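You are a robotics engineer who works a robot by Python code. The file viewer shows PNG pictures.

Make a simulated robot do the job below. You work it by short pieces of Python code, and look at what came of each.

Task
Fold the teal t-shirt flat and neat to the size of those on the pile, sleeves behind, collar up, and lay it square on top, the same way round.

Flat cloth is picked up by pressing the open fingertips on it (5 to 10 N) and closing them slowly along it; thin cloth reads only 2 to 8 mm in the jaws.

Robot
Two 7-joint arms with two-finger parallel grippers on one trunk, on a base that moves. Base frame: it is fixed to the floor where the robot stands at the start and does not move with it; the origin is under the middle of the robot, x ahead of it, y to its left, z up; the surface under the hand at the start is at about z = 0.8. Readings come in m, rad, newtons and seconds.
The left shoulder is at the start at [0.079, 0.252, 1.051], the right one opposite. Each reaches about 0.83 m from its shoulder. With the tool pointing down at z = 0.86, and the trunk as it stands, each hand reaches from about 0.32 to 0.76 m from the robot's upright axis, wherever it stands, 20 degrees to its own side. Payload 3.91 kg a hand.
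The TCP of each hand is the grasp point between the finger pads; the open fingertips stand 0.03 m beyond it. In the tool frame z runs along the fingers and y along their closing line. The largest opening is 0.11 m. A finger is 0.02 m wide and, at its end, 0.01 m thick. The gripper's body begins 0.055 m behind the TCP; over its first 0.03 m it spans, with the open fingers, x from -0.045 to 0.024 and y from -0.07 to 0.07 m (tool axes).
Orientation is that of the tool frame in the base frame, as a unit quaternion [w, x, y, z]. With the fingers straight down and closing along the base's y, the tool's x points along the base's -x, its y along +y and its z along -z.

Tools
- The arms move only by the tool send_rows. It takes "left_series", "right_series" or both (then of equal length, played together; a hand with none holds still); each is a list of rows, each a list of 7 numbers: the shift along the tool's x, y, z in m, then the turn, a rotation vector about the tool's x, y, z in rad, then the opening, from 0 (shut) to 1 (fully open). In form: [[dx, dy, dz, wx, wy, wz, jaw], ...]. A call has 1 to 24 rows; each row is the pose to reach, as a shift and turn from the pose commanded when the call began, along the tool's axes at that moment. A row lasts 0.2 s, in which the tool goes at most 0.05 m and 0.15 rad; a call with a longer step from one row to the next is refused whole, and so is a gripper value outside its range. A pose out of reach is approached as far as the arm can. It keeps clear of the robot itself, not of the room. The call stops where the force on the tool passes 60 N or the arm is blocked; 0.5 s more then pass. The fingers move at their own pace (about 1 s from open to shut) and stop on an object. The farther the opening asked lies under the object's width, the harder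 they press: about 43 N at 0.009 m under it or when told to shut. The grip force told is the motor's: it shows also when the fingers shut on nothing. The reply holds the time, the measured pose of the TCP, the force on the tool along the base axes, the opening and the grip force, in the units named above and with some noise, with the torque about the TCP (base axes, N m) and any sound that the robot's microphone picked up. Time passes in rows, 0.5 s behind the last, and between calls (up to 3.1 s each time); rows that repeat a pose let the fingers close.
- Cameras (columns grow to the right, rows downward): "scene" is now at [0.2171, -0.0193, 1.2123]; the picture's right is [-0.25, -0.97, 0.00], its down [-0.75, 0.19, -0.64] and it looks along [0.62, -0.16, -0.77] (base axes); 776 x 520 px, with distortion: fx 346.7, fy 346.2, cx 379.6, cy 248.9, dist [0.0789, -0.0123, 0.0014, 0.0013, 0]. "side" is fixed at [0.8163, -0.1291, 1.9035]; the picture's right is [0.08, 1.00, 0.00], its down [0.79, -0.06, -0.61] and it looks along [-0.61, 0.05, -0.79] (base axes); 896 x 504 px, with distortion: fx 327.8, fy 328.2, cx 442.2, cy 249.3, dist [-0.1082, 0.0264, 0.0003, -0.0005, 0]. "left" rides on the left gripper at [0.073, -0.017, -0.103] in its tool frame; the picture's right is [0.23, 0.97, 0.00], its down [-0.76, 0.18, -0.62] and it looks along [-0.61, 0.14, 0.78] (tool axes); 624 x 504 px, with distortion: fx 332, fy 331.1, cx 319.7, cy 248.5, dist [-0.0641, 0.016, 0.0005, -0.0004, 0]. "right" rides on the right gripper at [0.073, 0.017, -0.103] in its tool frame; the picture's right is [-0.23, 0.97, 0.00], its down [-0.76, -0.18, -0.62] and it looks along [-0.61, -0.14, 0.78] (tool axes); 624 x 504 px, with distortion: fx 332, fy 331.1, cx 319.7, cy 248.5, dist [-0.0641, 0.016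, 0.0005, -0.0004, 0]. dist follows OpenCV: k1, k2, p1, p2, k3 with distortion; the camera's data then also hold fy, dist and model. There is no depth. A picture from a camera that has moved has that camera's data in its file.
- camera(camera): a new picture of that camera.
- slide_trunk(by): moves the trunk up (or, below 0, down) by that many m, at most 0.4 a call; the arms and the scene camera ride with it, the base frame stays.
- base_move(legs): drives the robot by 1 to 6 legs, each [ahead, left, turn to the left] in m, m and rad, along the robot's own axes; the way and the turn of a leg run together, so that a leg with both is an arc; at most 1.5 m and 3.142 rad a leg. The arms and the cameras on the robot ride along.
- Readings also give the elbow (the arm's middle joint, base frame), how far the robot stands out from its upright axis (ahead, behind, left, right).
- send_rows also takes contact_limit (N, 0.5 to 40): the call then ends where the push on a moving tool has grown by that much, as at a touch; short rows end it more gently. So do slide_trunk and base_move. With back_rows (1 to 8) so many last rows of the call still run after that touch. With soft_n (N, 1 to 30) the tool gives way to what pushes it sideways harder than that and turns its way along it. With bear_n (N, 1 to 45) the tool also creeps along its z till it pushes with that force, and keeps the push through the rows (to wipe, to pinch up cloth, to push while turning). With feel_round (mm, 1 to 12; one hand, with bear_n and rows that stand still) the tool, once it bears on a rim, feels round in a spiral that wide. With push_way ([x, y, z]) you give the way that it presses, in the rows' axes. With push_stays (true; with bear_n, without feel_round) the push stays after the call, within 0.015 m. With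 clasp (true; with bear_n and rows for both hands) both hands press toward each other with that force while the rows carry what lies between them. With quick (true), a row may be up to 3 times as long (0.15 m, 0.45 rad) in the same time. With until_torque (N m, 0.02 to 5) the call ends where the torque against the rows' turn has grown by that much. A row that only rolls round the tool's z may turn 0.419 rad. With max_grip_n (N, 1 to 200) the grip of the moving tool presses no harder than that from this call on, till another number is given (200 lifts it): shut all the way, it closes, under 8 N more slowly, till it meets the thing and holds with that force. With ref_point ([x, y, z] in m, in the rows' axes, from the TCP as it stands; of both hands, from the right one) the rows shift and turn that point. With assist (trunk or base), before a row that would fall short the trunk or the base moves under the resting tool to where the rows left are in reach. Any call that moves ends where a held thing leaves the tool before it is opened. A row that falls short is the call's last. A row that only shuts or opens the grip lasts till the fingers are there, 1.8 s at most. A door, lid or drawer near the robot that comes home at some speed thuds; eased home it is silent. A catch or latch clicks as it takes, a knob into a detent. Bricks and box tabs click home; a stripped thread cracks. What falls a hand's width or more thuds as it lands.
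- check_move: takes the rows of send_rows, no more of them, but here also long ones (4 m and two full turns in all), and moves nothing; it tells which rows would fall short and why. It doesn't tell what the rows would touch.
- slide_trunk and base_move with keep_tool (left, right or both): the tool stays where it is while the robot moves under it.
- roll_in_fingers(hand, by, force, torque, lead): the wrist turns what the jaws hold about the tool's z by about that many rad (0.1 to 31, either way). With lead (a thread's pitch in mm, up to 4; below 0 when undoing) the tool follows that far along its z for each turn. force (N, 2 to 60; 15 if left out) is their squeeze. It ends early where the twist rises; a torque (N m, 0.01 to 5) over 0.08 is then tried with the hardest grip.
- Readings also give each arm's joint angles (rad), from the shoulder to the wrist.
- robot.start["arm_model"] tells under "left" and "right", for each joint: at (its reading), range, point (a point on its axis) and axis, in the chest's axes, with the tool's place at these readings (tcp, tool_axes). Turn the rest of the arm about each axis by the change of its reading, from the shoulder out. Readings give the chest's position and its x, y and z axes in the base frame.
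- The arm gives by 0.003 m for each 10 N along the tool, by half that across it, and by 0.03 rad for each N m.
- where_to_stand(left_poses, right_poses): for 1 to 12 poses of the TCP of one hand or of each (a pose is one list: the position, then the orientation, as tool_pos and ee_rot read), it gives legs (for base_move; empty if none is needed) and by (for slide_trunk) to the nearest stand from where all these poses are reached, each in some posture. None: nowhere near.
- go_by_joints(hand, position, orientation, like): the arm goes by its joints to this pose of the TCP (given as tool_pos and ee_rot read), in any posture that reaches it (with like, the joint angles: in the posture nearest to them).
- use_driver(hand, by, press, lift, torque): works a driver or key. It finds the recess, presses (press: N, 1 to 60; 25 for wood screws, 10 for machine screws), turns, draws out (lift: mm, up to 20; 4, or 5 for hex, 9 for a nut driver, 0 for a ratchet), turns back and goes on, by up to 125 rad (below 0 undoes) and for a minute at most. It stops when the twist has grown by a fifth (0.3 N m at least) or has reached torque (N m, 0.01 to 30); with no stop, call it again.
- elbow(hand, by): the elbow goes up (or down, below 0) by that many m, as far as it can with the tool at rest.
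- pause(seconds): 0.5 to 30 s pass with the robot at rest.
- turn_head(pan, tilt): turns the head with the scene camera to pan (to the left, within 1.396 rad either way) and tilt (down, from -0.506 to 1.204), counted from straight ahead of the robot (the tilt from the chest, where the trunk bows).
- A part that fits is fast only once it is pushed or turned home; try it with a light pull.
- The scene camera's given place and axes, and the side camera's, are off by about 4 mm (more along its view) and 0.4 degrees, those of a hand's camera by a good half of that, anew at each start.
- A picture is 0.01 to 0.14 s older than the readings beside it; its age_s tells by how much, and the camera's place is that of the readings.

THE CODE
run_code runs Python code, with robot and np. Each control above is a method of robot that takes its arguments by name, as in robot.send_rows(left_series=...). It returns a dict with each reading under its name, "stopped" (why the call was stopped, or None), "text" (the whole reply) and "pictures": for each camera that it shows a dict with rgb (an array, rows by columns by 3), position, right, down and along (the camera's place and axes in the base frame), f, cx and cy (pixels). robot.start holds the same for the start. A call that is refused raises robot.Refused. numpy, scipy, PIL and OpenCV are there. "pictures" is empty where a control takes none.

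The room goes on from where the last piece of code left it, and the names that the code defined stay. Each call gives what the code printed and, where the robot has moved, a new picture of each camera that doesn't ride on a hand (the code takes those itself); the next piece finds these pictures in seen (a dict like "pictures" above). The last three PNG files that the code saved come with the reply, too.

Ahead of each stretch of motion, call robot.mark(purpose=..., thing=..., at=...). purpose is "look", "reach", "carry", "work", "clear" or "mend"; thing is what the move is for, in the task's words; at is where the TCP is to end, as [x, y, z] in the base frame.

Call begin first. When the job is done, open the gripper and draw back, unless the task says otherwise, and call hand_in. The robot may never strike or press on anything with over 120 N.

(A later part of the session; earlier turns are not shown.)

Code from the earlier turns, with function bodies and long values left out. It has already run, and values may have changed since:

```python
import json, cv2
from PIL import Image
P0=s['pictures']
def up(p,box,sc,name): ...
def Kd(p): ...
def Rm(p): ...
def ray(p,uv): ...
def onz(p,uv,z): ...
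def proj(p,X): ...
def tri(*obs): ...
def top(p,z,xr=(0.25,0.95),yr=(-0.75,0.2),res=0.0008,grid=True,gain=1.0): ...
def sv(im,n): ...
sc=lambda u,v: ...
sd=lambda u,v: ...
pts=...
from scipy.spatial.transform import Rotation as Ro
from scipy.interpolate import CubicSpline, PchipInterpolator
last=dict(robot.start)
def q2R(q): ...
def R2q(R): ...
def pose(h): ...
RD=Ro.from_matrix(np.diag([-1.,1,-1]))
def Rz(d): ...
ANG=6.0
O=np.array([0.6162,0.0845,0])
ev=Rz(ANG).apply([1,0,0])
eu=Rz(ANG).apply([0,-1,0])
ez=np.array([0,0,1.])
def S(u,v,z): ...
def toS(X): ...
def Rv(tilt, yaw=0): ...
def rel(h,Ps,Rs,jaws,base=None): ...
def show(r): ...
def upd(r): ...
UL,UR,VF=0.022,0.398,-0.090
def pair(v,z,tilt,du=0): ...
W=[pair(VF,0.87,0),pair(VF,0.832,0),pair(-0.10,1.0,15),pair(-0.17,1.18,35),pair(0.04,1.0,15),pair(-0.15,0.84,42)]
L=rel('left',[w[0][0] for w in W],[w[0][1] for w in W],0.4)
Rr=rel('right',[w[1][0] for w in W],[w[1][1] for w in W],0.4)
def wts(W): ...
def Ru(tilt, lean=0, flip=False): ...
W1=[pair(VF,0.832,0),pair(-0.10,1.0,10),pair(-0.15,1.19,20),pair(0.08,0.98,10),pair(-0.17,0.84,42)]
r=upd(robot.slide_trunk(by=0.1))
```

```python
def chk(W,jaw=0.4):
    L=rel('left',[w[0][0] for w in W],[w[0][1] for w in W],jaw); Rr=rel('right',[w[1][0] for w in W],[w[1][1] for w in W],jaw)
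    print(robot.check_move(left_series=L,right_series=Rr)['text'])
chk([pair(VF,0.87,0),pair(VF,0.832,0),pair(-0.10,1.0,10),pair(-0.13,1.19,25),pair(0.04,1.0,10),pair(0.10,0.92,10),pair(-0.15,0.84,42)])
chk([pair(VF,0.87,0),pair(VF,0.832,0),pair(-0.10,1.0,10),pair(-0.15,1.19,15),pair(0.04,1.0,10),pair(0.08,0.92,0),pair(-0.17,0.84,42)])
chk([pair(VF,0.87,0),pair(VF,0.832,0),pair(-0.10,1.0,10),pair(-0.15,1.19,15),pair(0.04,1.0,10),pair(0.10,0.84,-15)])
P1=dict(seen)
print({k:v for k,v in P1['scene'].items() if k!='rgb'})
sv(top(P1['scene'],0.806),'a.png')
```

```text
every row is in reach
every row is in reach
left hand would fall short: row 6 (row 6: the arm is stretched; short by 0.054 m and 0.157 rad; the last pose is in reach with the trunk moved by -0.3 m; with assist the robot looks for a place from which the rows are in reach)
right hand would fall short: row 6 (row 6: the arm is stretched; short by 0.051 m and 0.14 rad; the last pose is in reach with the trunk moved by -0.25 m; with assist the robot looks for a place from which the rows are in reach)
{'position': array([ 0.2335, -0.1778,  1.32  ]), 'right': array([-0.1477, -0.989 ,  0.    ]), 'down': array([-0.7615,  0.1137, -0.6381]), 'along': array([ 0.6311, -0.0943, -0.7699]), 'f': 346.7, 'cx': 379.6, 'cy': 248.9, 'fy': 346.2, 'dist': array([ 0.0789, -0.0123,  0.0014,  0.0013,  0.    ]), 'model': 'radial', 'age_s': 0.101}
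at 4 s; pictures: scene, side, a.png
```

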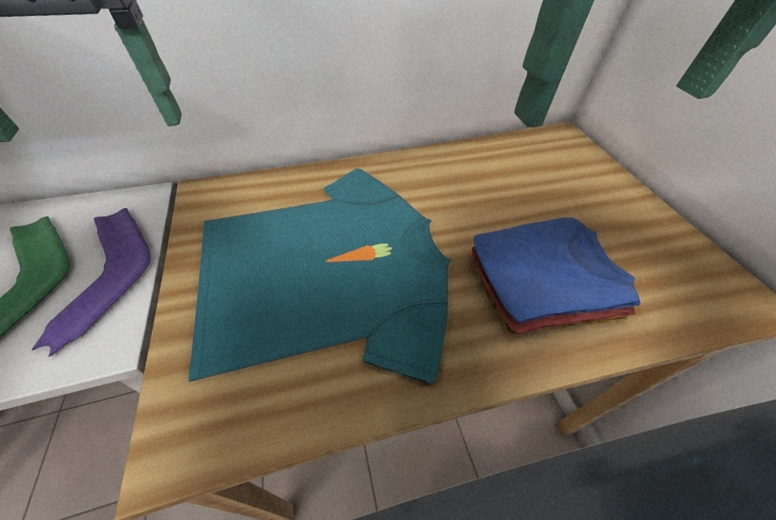

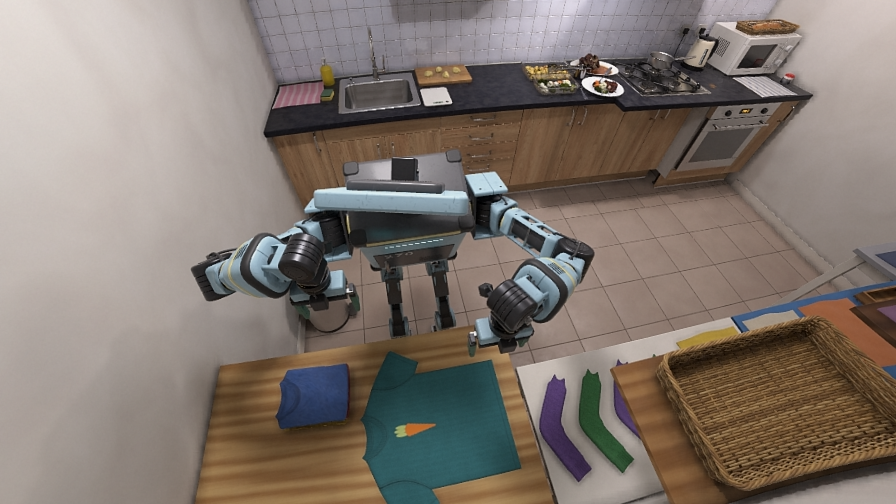

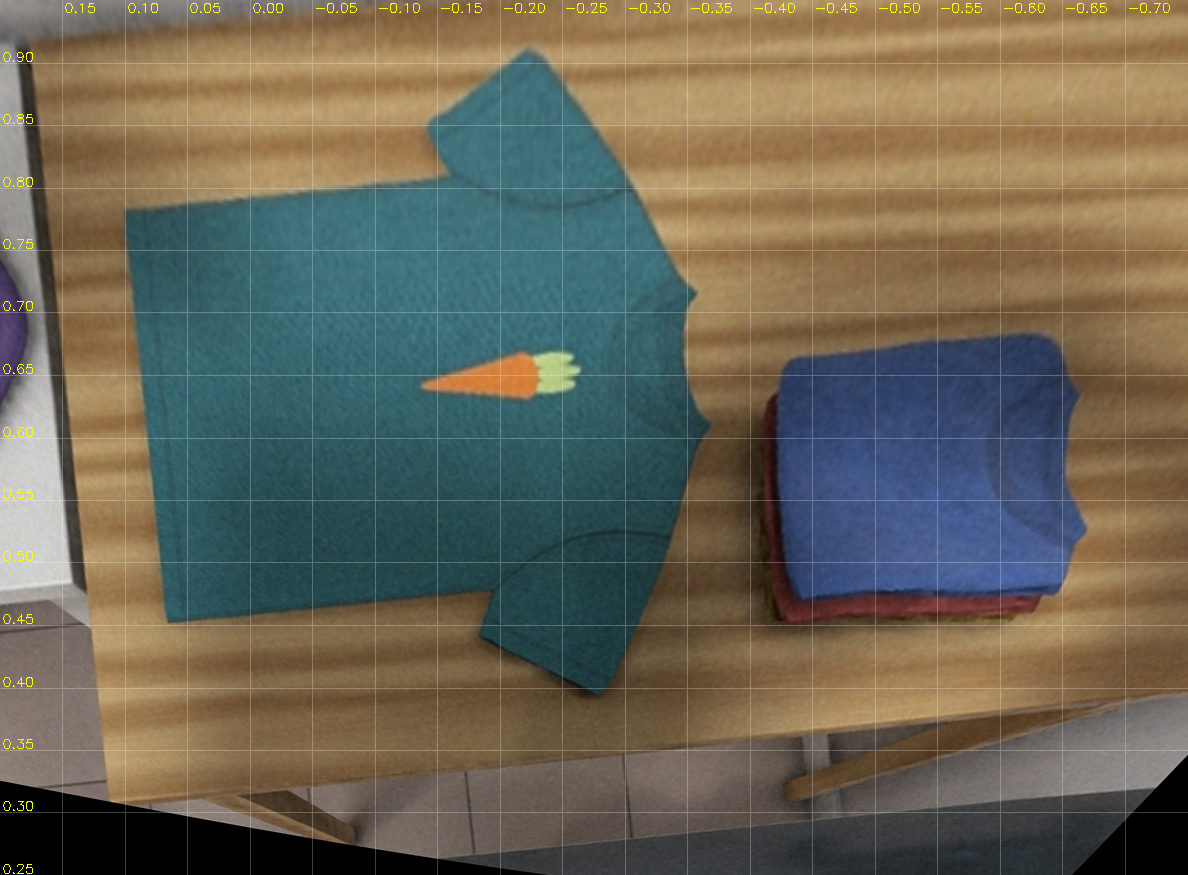

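```python
cmd={}   # last commanded poses, where known
def base(h): return cmd[h] if h in cmd else pose(h)
def ease(n,e0=True,e1=True):
    t=(np.arange(n)+0.5)/n; w=np.ones(n)
    if e0: w*=np.clip(t/0.25,0,1)**0.8
    if e1: w*=np.clip((1-t)/0.3,0,1)**0.8
    return np.cumsum(w)/w.sum()
def path(h,wps,n,knots=None,e0=True,e1=True):
    p0,R0=base(h); Ps=np.array([p0]+[w[0] for w in wps]); Rs=Ro.concatenate([R0]+[w[1] for w in wps])
    if knots is None:
        d=np.maximum(np.linalg.norm(np.diff(Ps,axis=0),axis=1),(Rs[:-1].inv()*Rs[1:]).magnitude()/3)+1e-6
        knots=np.r_[0,np.cumsum(d)]/d.sum()
    s=np.clip(ease(n,e0,e1),0,1)
    PS=np.array([toS(p) for p in Ps]); Q=PchipInterpolator(knots,PS)(s)
    rv=(Rs*R0.inv()).as_rotvec(); RV=PchipInterpolator(knots,rv)(s)
    return [S(*q) for q in Q],[Ro.from_rotvec(x)*R0 for x in RV]
def steps(rows):
    a=np.vstack([np.zeros(7),rows]); R=Ro.from_rotvec(a[:,3:6])
    return round(np.linalg.norm(np.diff(a[:,:3],axis=0),axis=1).max(),4), round((R[:-1].inv()*R[1:]).magnitude().max(),3)
def play(plans,dry=False,**kw):
    # plans: {hand:(Ps,Rs,jaws)}
    a={h+'_series':rel(h,*pl,base=base(h)) for h,pl in plans.items()}
    print({k:steps(v) for k,v in a.items()})
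    c=robot.check_move(**a)['text']
    if dry or 'every row is in reach' not in c: print(c); return None
    r=upd(robot.send_rows(**a,**kw))
    for h,pl in plans.items():
        if r['stopped'] is None and 'bear_n' not in kw and np.linalg.norm(pose(h)[0]-pl[0][-1])<0.006: cmd[h]=(pl[0][-1],pl[1][-1])
        else: cmd.pop(h,None)
    show(r); return r
def cam(n):
    return robot.camera(camera=n)['pictures'][n]
n=16
pl={}
for h,u in(('left',UL),('right',UR)):
    Ps,Rs=path(h,[(S(u,VF,0.93),Rv(0)),(S(u,VF,0.862),Rv(0))],n)
    pl[h]=(Ps,Rs,np.interp(np.arange(n),[0,3,12,n],[1,1,0.4,0.4]))
print([steps(rel(h,*pl[h])) for h in pl])
n=19
for h,u in(('left',UL),('right',UR)):
    Ps,Rs=path(h,[(S(u,VF,0.93),Rv(0)),(S(u,VF,0.862),Rv(0))],n)
    pl[h]=(Ps,Rs,np.interp(np.arange(n),[0,3,12,n],[1,1,0.4,0.4]))
robot.mark(purpose="reach",thing="teal t-shirt",at=[float(x) for x in S(UR,VF,0.834)])
r=play(pl)
if r:
    HL,HR=cam('left'),cam('right'); sv(np.hstack([HL['rgb'],HR['rgb']]),'a.png')
    sv(np.hstack([top(HL,0.806,(0.42,0.66),(-0.06,0.16),0.0004),top(HR,0.806,(0.45,0.69),(-0.42,-0.2),0.0004)]),'b.png')
```

```text
[(np.float64(0.0335), np.float64(0.216)), (np.float64(0.0366), np.float64(0.216))]
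{'left_series': (np.float64(0.0282), np.float64(0.187)), 'right_series': (np.float64(0.0309), np.float64(0.187))}
Traceback (most recent call last):
  File "code8", line 45, in <module>
    r=play(pl)
  File "code8", line 27, in play
    r=upd(robot.send_rows(**a,**kw))
          ~~~~~~~~~~~~~~~^^^^^^^^^^
Refused: row 4 steps farther than a row can; nothing moved
at 4 s; pictures: scene, side
```

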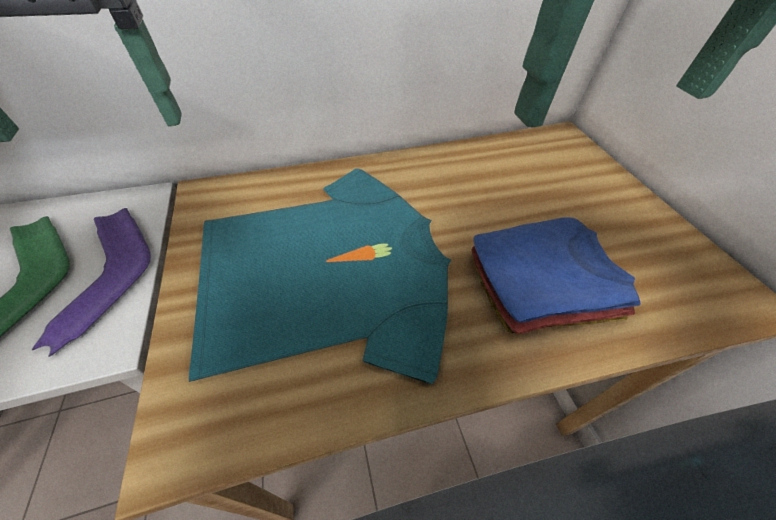

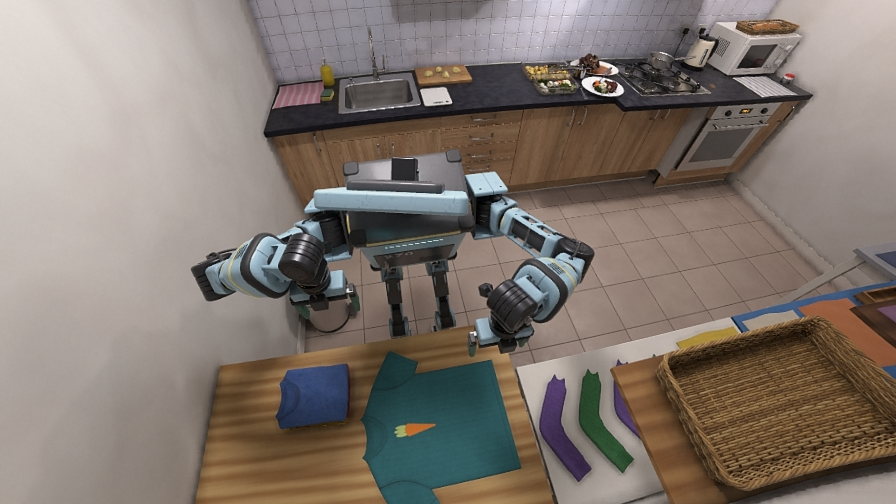

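```python
def dense(h,wps,knots=None,N=400):
    p0,R0=base(h); Ps=np.array([p0]+[w[0] for w in wps]); Rs=Ro.concatenate([R0]+[w[1] for w in wps])
    if knots is None:
        d=np.maximum(np.linalg.norm(np.diff(Ps,axis=0),axis=1),(Rs[:-1].inv()*Rs[1:]).magnitude()/3)+1e-6
        knots=np.r_[0,np.cumsum(d)]/d.sum()
    fp=PchipInterpolator(knots,np.array([toS(p) for p in Ps])); fr=PchipInterpolator(knots,(Rs*R0.inv()).as_rotvec())
    return fp,fr,R0,knots
def paths(W,n,e0=True,e1=True,rw=3.0,same=True):
    # W: {hand:[(p,R),...]} -> {hand:(Ps,Rs)} on one common clock
    D={}; kn=None
    for h in W:
        D[h]=dense(h,W[h],kn)
        if same: kn=D[h][3]
    t=np.linspace(0,1,600); m=np.zeros(599)
    for h,(fp,fr,R0,_) in D.items():
        R=Ro.from_rotvec(fr(t)); m=np.maximum(m,np.hypot(np.linalg.norm(np.diff(fp(t),axis=0),axis=1),(R[:-1].inv()*R[1:]).magnitude()/rw))
    c=np.r_[0,np.cumsum(m+1e-9)]; s=np.interp(np.clip(ease(n,e0,e1),0,1),c/c[-1],t)
    return {h:([S(*q) for q in fp(s)],[Ro.from_rotvec(x)*R0 for x in fr(s)]) for h,(fp,fr,R0,_) in D.items()}
n=19
pp=paths({h:[(S(u,VF,0.93),Rv(0)),(S(u,VF,0.862),Rv(0))] for h,u in(('left',UL),('right',UR))},n)
pl={h:(*pp[h],np.interp(np.arange(n),[0,3,12,n],[1,1,0.4,0.4])) for h in pp}
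robot.mark(purpose="reach",thing="teal t-shirt",at=[float(x) for x in S(UR,VF,0.834)])
r=play(pl)
if r:
    HL,HR=cam('left'),cam('right'); sv(np.hstack([HL['rgb'],HR['rgb']]),'a.png')
    sv(np.hstack([top(HL,0.806,(0.42,0.66),(-0.06,0.16),0.0004),top(HR,0.806,(0.45,0.69),(-0.42,-0.2),0.0004)]),'b.png')
```

```text
{'left_series': (np.float64(0.0391), np.float64(0.145)), 'right_series': (np.float64(0.0428), np.float64(0.144))}
stopped: None
left [0.5299, 0.0514, 0.8625] [0.004, 0.667, 0.745, 0.003] F [0.0, -0.1, -0.1] open 0.0441 grip 0.1 q [1.909, 0.665, -1.716, 1.752, 1.44, -1.374, -0.459] elb [0.3411, 0.2888, 1.1151]
right [0.5665, -0.32, 0.8623] [-0.001, 0.669, 0.743, -0.002] F [-0.1, 0.2, 0.0] open 0.0438 grip 0.0 q [2.042, 0.681, -1.895, 1.761, -1.607, 1.267, -0.489] elb [0.43, -0.579, 1.1471]
Traceback (most recent call last):
  File "code9", line 27, in <module>
    sv(np.hstack([top(HL,0.806,(0.42,0.66),(-0.06,0.16),0.0004),top(HR,0.806,(0.45,0.69),(-0.42,-0.2),0.0004)]),'b.png')
       ~~~~~~~~~^^^^^^^^^^^^^^^^^^^^^^^^^^^^^^^^^^^^^^^^^^^^^^^^^^^^^^^^^^^^^^^^^^^^^^^^^^^^^^^^^^^^^^^^^^^^^^^
ValueError: all the input array dimensions except for the concatenation axis must match exactly, but along dimension 0, the array at index 0 has size 601 and the array at index 1 has size 600
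at 8 s; pictures: scene, side, a.png
```

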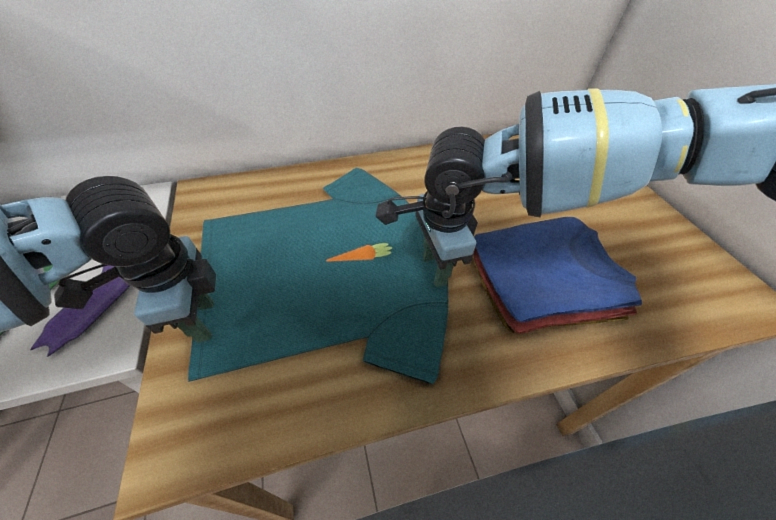

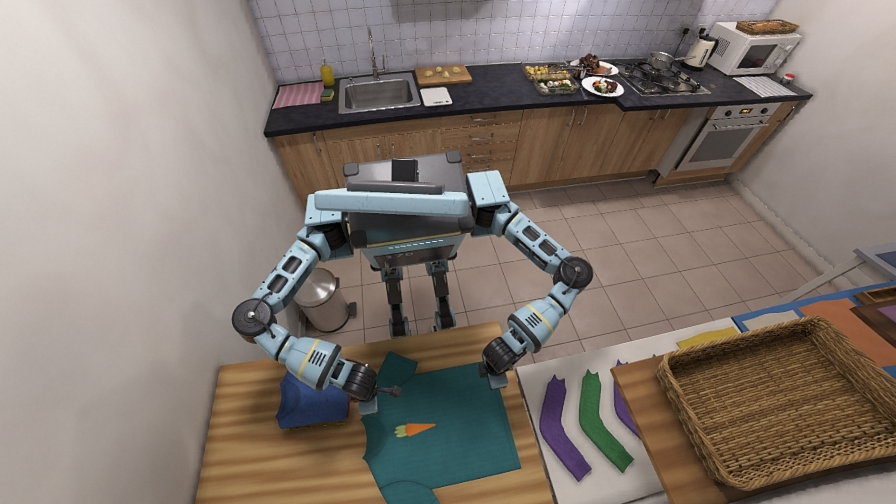

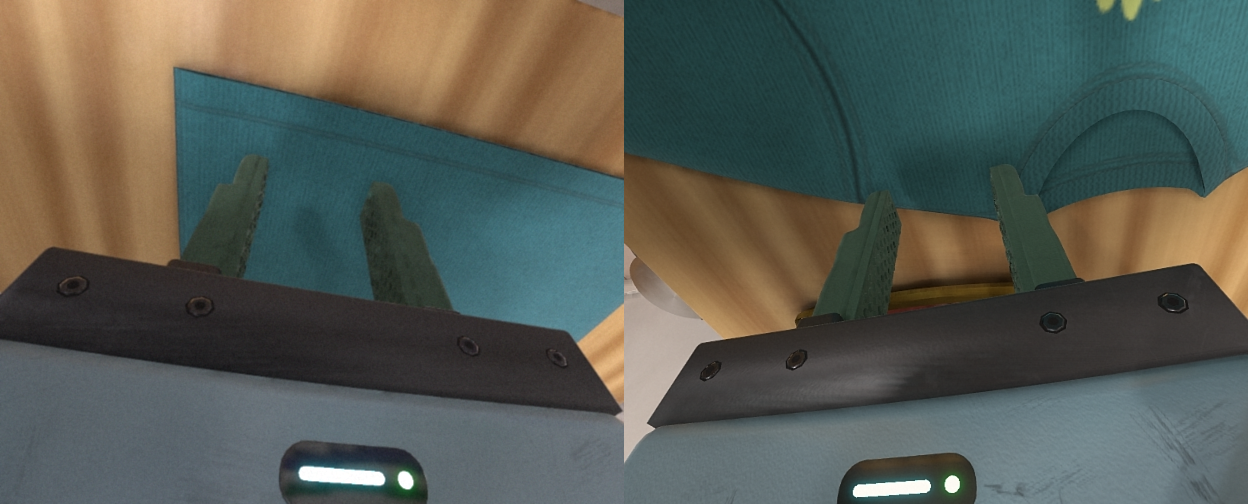

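```python
def topS(p,z,ur=(-0.05,0.75),vr=(-0.32,0.2),res=0.0006,gain=1.0,g=0.05,marks=()):
    nu=int(round((ur[1]-ur[0])/res)); nv=int(round((vr[1]-vr[0])/res))
    U,V=np.meshgrid(ur[0]+res*np.arange(nu),vr[1]-res*np.arange(nv))
    X=O+U.reshape(-1,1)*eu+V.reshape(-1,1)*ev+z*ez
    uv=proj(p,X).astype(np.float32)
    im=cv2.remap(p['rgb'],uv[:,0].reshape(U.shape),uv[:,1].reshape(U.shape),cv2.INTER_CUBIC)
    im=np.clip(im*gain,0,255).astype(np.uint8); ov=im.copy()
    if g:
        for v in np.arange(np.ceil(vr[0]/g)*g,vr[1],g):
            r=int(round((vr[1]-v)/res)); cv2.line(ov,(0,r),(nu,r),(255,255,255),1)
        for u in np.arange(np.ceil(ur[0]/g)*g,ur[1],g):
            c=int(round((u-ur[0])/res)); cv2.line(ov,(c,0),(c,nv),(255,255,255),1)
        im=cv2.addWeighted(im,.78,ov,.22,0)
        for v in np.arange(np.ceil(vr[0]/g)*g,vr[1],g): cv2.putText(im,'%.2f'%v,(2,int(round((vr[1]-v)/res))-2),0,.42,(255,255,0),1)
        for u in np.arange(np.ceil(ur[0]/g)*g,ur[1],g): cv2.putText(im,'%.2f'%u,(int(round((u-ur[0])/res))+2,12),0,.42,(255,255,0),1)
    for u,v in marks: cv2.drawMarker(im,(int(round((u-ur[0])/res)),int(round((vr[1]-v)/res))),(255,0,0),0,10,1)
    return im
mk=lambda u:[(u,VF-0.027),(u,VF),(u,VF+0.027)]
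sv(np.hstack([topS(HL,0.806,(-0.06,0.14),(-0.2,0.06),0.0003,1.2,0.02,mk(UL)),topS(HR,0.806,(0.28,0.48),(-0.2,0.06),0.0003,1.3,0.02,mk(UR))]),'b.png')
print(toS(onz(HL,(175,68),0.806)),toS(onz(HR,(1205-624,196),0.806)))
```

```text
[-0.00982129 -0.1606465   0.806     ] [0.44338911 0.04836323 0.806     ]
at 8 s; pictures: b.png
```

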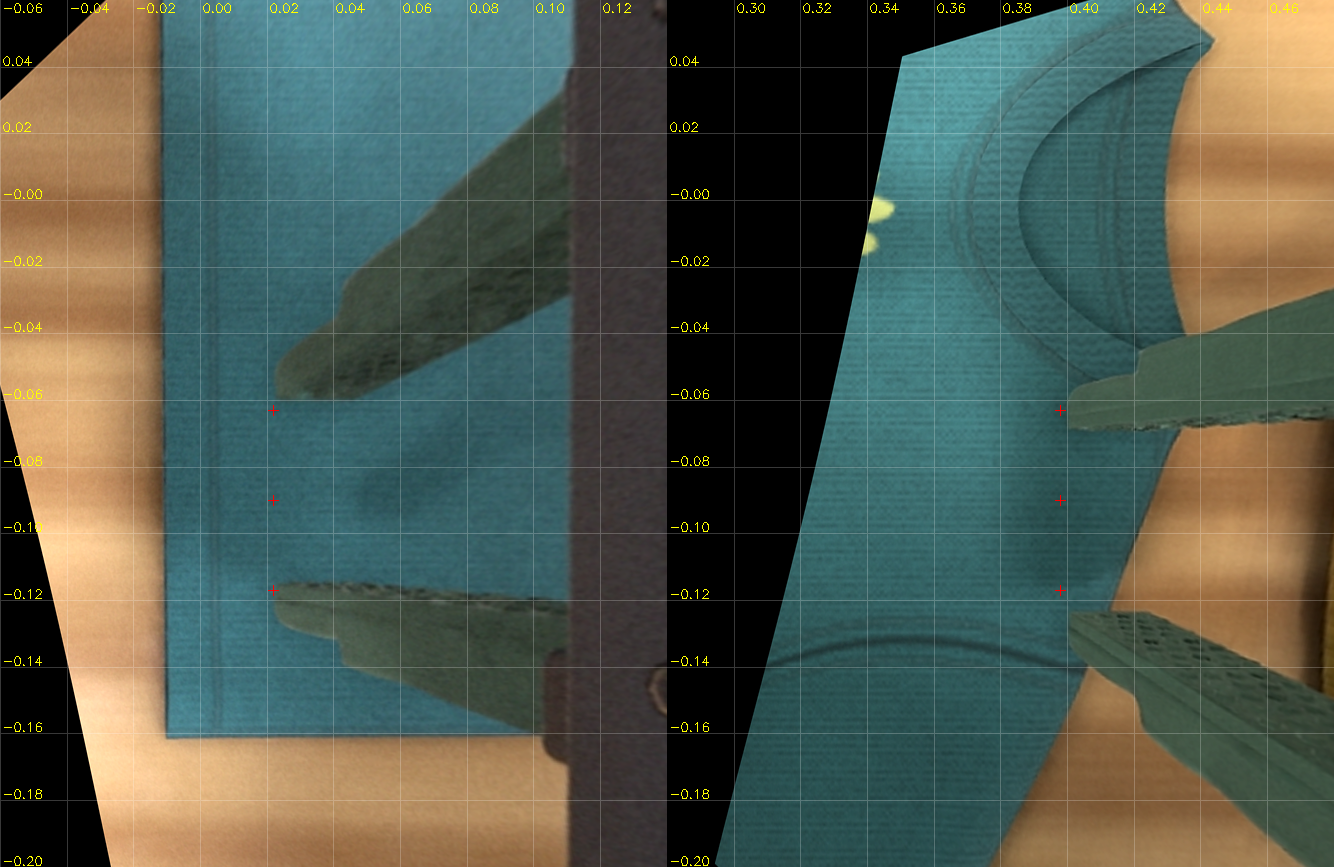

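```python
UL,UR=0.012,0.399; VL,VR=-0.087,-0.091
pp=paths({'left':[(S(UL,VL,0.839),Rv(0))],'right':[(S(UR,VR,0.839),Rv(0))]},4)
r=play({h:(*pp[h],0.4) for h in pp})
still=lambda js:[[0,0,0,0,0,0,float(j)] for j in js]
r=upd(robot.send_rows(left_series=still([0.4]*6),right_series=still([0.4]*6),bear_n=7)); cmd.clear(); print(r['text'])
HL,HR=cam('left'),cam('right'); sv(np.hstack([HL['rgb'],HR['rgb']]),'a.png')
```

```text
{'left_series': (np.float64(0.0082), np.float64(0.0)), 'right_series': (np.float64(0.0075), np.float64(0.0))}
stopped: None
left [0.5319, 0.062, 0.8403] [0.004, 0.667, 0.745, 0.003] F [-0.1, 0.0, 0.0] open 0.0441 grip 0.0 q [1.868, 0.674, -1.73, 1.721, 1.408, -1.335, -0.49] elb [0.3371, 0.2911, 1.105]
right [0.566, -0.3213, 0.8396] [-0.001, 0.669, 0.743, -0.002] F [0.0, 0.1, 0.2] open 0.0438 grip 0.0 q [2.009, 0.668, -1.929, 1.738, -1.635, 1.22, -0.489] elb [0.4319, -0.5759, 1.1381]
time_s: 11.0
left_tool_pos: [0.5318, 0.0624, 0.8312]
left_ee_rot: [0.003, 0.667, 0.745, 0.002]
left_ft_force: [-0.2, 0.7, 8.9]
left_mean force: [-0.02, 0.3, 3.22]
left_wrist_torque: [0.01, 0.15, -0.02]
left_opening: 0.0441
left_finger_force: 0.1
left_joint angles: [1.85, 0.667, -1.733, 1.703, 1.396, -1.323, -0.496]
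left_elbow: [0.338, 0.29, 1.0999]
right_tool_pos: [0.5658, -0.3209, 0.8316]
right_ee_rot: [-0.001, 0.669, 0.743, -0.002]
right_ft_force: [0.6, -1.1, 7.1]
right_mean force: [0.17, -0.39, 3.76]
right_wrist_torque: [-0.06, 0.05, 0.01]
right_opening: 0.0438
right_finger_force: 0.2
right_joint angles: [1.991, 0.661, -1.93, 1.724, -1.646, 1.21, -0.492]
right_elbow: [0.4319, -0.574, 1.1331]
left joints allow a turn about the tool's z of: [2.443, -3.491]
right joints allow a turn about the tool's z of: [3.491, -2.443]
trunk travel left (down, up): [-0.413, 0.102]
robot x, y, heading: [0.0477, -0.1755, 0.109]
stands out: [0.56, 0.29, 0.5, 0.51]
chest position: [0.0904, -0.1732, 1.1591]
chest axes: [[0.8983, 0.0941, -0.4291], [-0.1041, 0.9946, 0.0001], [0.4268, 0.0446, 0.9032]]
head pan, tilt: [-0.253, 0.878]
at 11 s; pictures: scene, side, a.png
```

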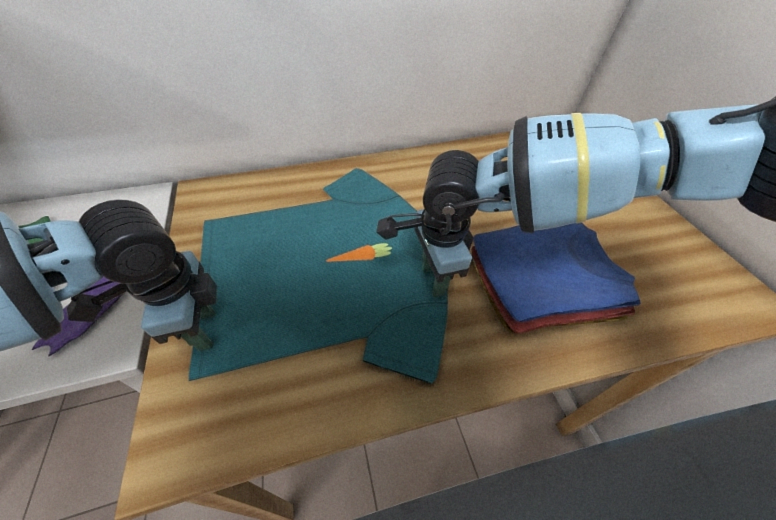

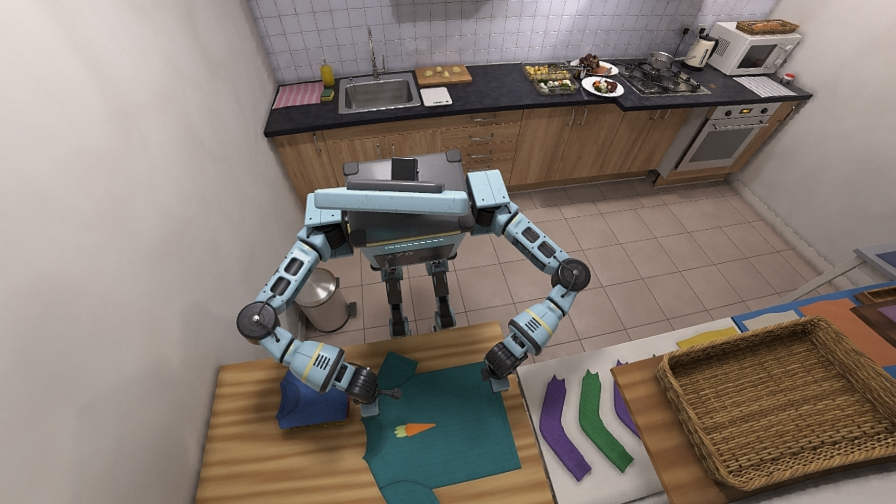

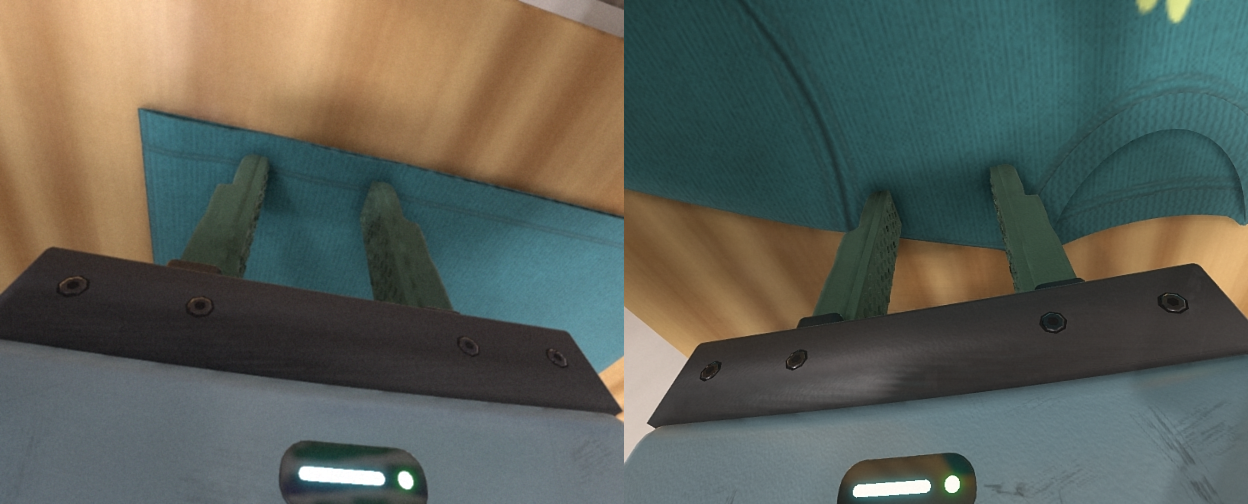

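```python
robot.mark(purpose="work",thing="teal t-shirt",at=[float(x) for x in S(UR,VR,0.832)])
js=list(np.linspace(0.4,0,9)[1:])+[0,0]
r=upd(robot.send_rows(left_series=still(js),right_series=still(js),bear_n=7)); cmd.clear(); show(r)
HL,HR=cam('left'),cam('right'); sv(np.hstack([HL['rgb'],HR['rgb']]),'a.png')
```

```text
stopped: None
left [0.5316, 0.0619, 0.8312] [0.007, 0.671, 0.741, 0.0] F [-1.0, -0.9, 6.1] open 0.0032 grip 43.3 q [1.847, 0.672, -1.728, 1.707, 1.398, -1.318, -0.508] elb [0.337, 0.291, 1.0989]
right [0.5652, -0.3205, 0.8316] [0.001, 0.668, 0.744, 0.001] F [-1.1, 0.7, 8.0] open 0.0029 grip 42.5 q [1.99, 0.667, -1.929, 1.733, -1.656, 1.204, -0.485] elb [0.4318, -0.575, 1.133]
at 15 s; pictures: scene, side, a.png
```

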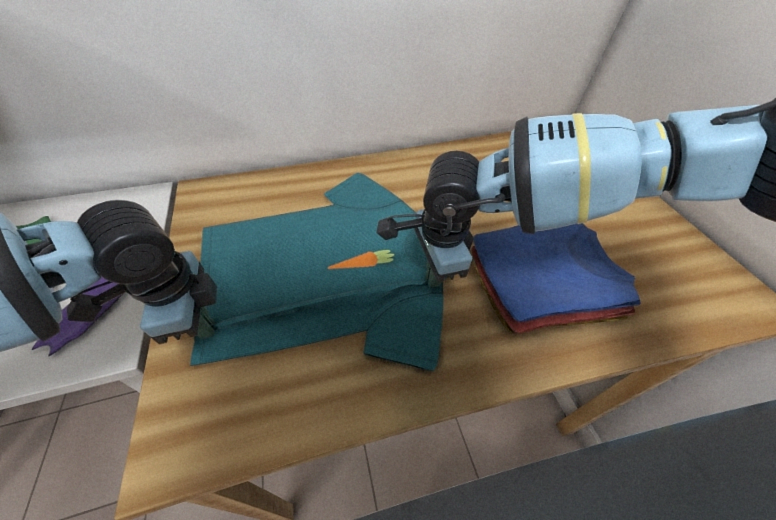

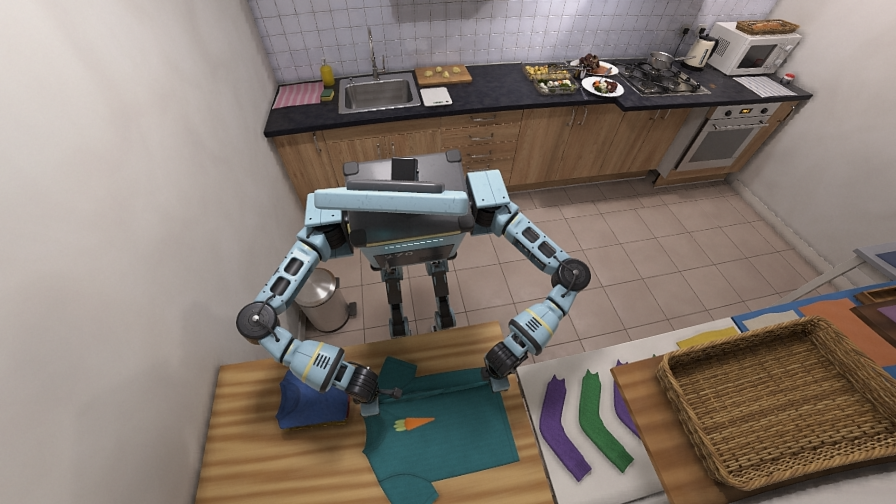

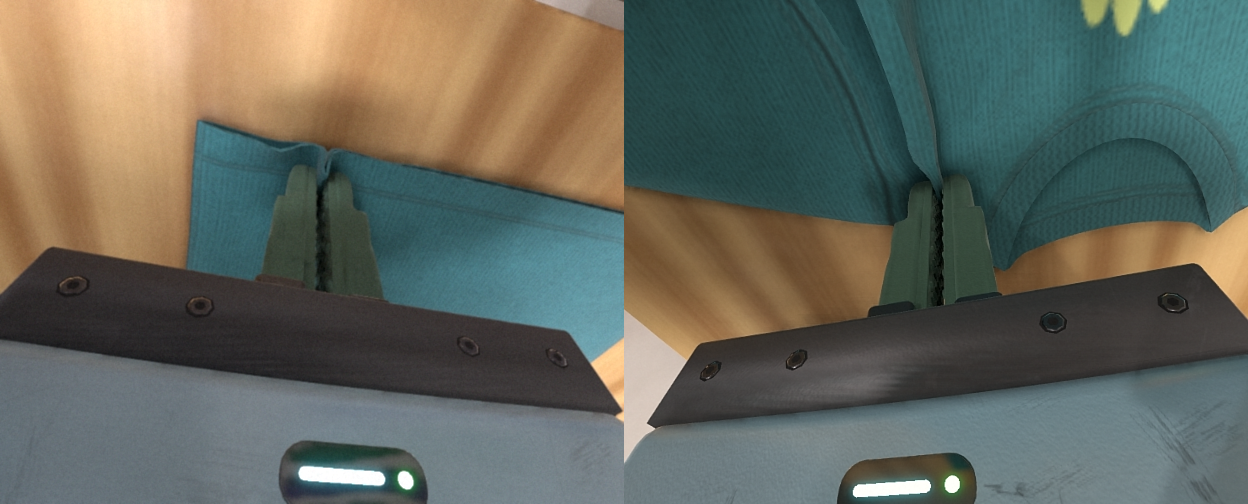

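```python
def crop(p,box,sc,gain=1.0):
    im=Image.fromarray(np.clip(p['rgb']*gain,0,255).astype(np.uint8)).crop(box); return np.array(im.resize((int(im.width*sc),int(im.height*sc)),Image.BICUBIC))
sv(np.hstack([crop(HL,(220,90,420,290),3.5,1.3),crop(HR,(200,30,400,230),3.5,1.6)]),'a.png')
sv(topS(seen['scene'],0.803,(-0.05,0.5),(-0.3,0.3),0.0006,1.3),'b.png')
```

```text
at 15 s; pictures: a.png, b.png
```

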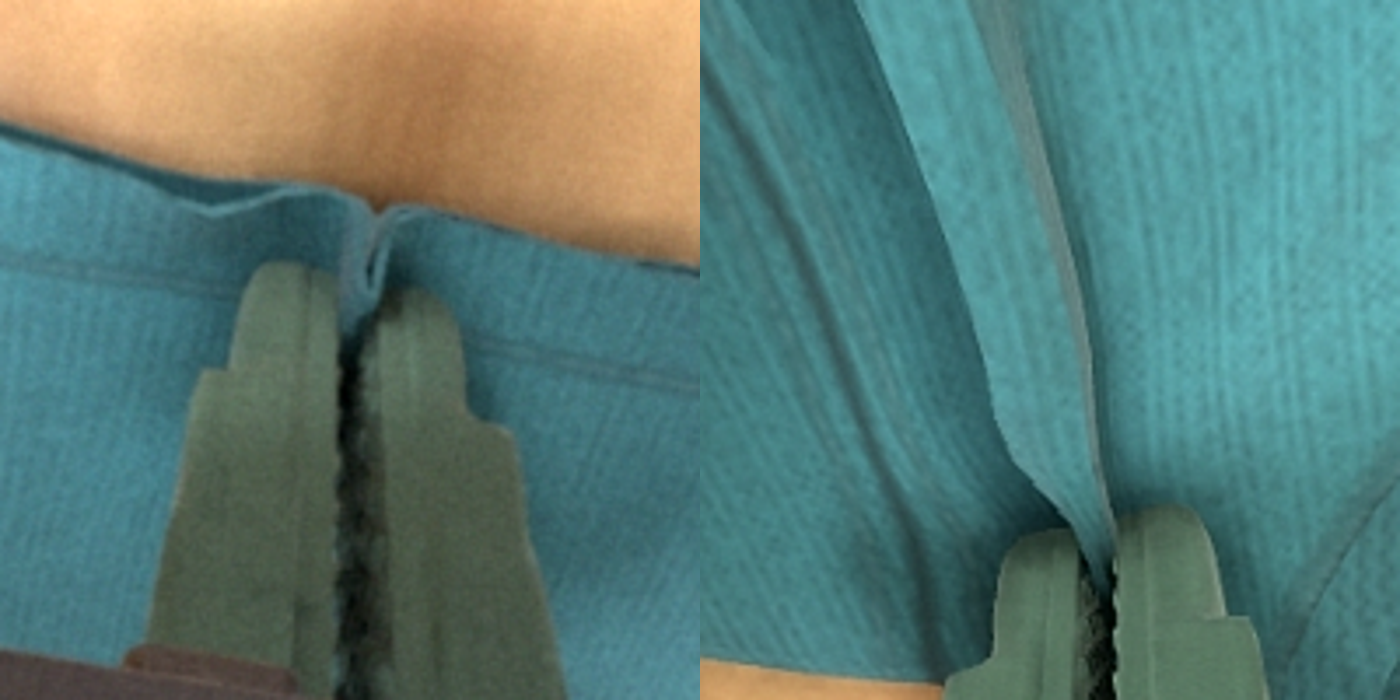

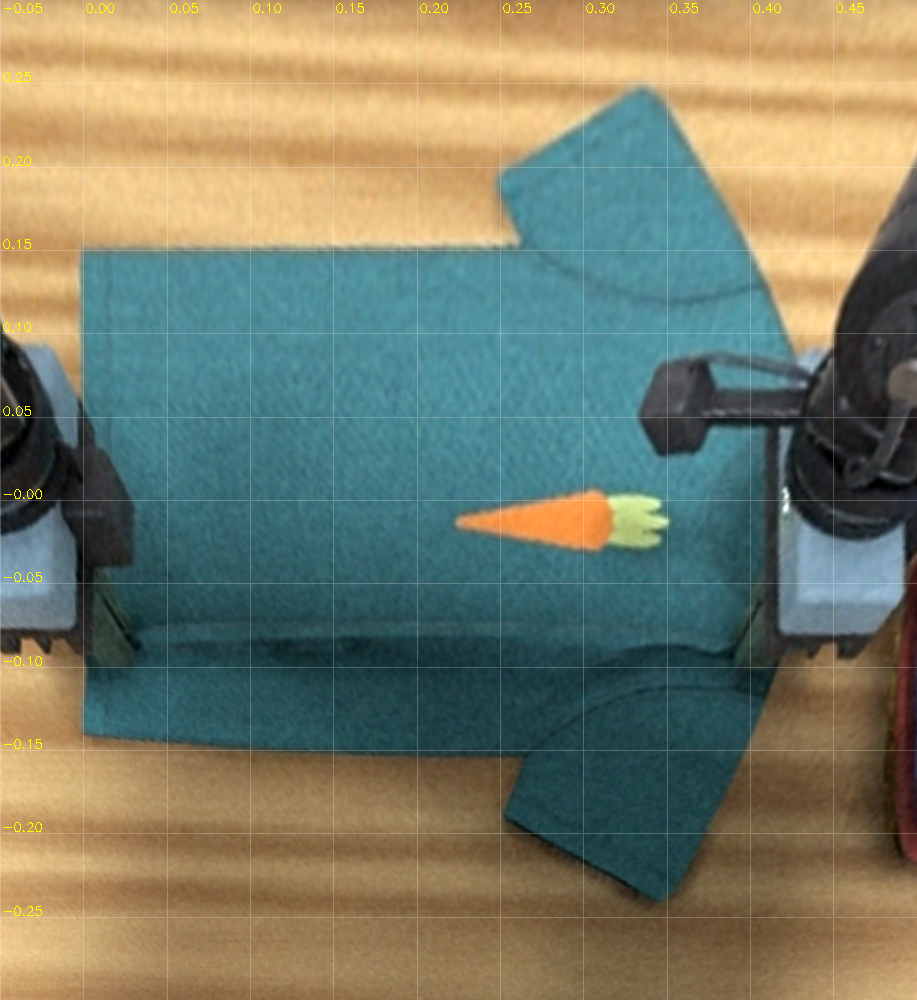

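```python
def both(wps,du=0):
    return {'left':[(S(UL+du,v+(VL-VF),z),Rv(t)) for v,z,t in wps],'right':[(S(UR+du+0.002,v+(VR-VF),z),Rv(t)) for v,z,t in wps]}
n=20
pp=paths(both([(-0.093,0.90,0),(-0.12,1.08,8),(-0.15,1.20,15)]),n)
robot.mark(purpose="work",thing="teal t-shirt",at=[float(x) for x in S(UR,-0.15,1.20)])
r=play({h:(*pp[h],0.0) for h in pp})
def hands(g=1.2):
    global HL,HR
    HL,HR=cam('left'),cam('right'); sv(np.clip(np.hstack([HL['rgb'],HR['rgb']])*g,0,255).astype(np.uint8),'a.png')
hands()
```

```text
{'left_series': (np.float64(0.0256), np.float64(0.025)), 'right_series': (np.float64(0.0255), np.float64(0.025))}
stopped: None
left [0.4735, 0.0551, 1.1968] [0.082, 0.661, 0.739, 0.1] F [0.0, -0.6, -0.4] open 0.0032 grip 42.3 q [2.468, 0.742, -1.386, 1.932, 1.819, -1.822, -0.332] elb [0.2969, 0.3061, 1.2709]
right [0.5101, -0.3311, 1.1965] [0.083, 0.664, 0.737, 0.096] F [-0.2, 0.8, -0.3] open 0.0029 grip 42.9 q [2.628, 0.801, -1.58, 1.953, -1.244, 1.7, -0.396] elb [0.3651, -0.6167, 1.2952]
at 19 s; pictures: scene, side, a.png
```

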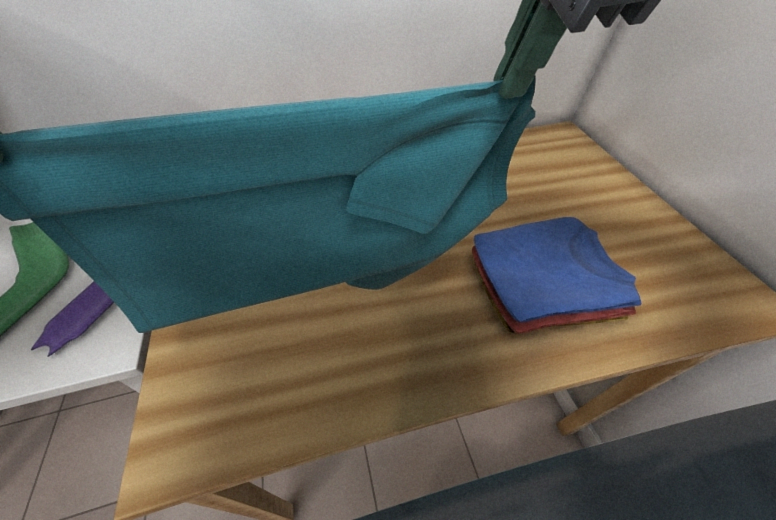

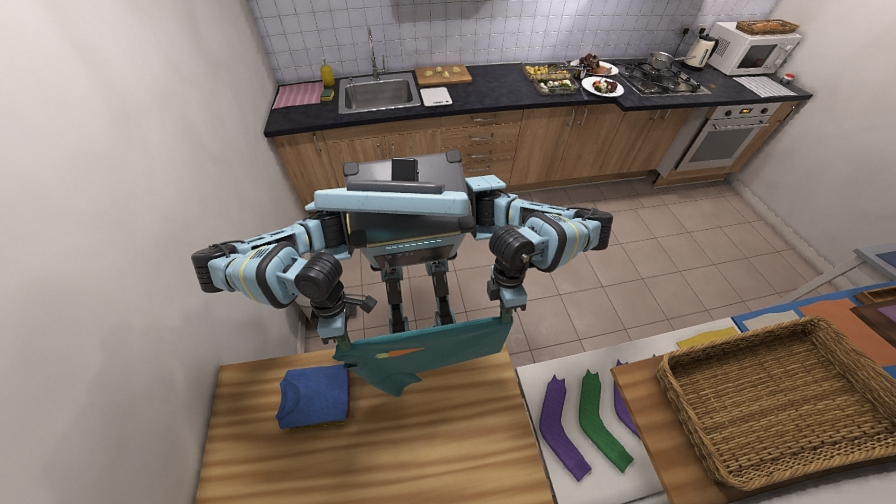

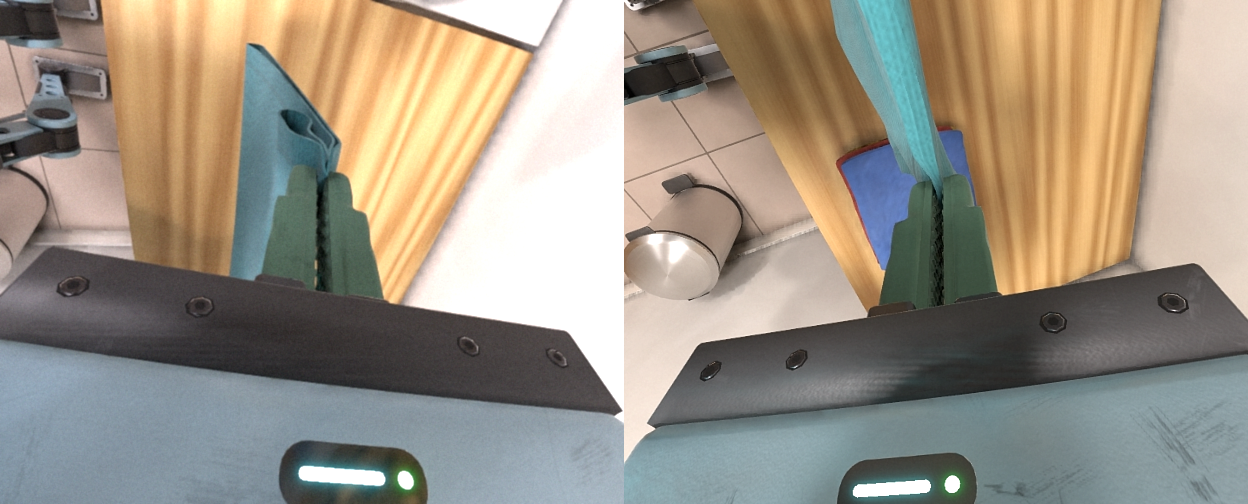

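```python
P2=dict(seen)
sv(crop(P2['side'],(310,290,530,410),6,1.5),'a.png'); sv(crop(P2['scene'],(300,60,560,310),4,1.5),'b.png'); sv(crop(HL,(200,20,400,220),4,1.1),'c.png')
for nm,a,b in [('tip',(378,289),(396,395)),('low',(346,283),(421,380)),('hem',(141,333),(503,351)),('col',(507,203),(345,362))]:
    X,e=tri((P2['scene'],a),(P2['side'],b)); print(nm,toS(X).round(4),e)
X,e=tri((P2['scene'],(141,333)),(HL,(248,42))); print(toS(X).round(4),e)
```

```text
tip [ 0.313  -0.1     0.8316] [0.0153, 0.0153]
low [ 0.2442 -0.1165  0.8927] [0.0007, 0.0007]
hem [-0.0132 -0.1454  0.923 ] [0.0054, 0.0054]
col [ 0.4363 -0.1554  1.042 ] [0.0009, 0.0009]
[-0.0078 -0.1483  0.9246] [0.0026, 0.0026]
at 19 s; pictures: a.png, b.png, c.png
```

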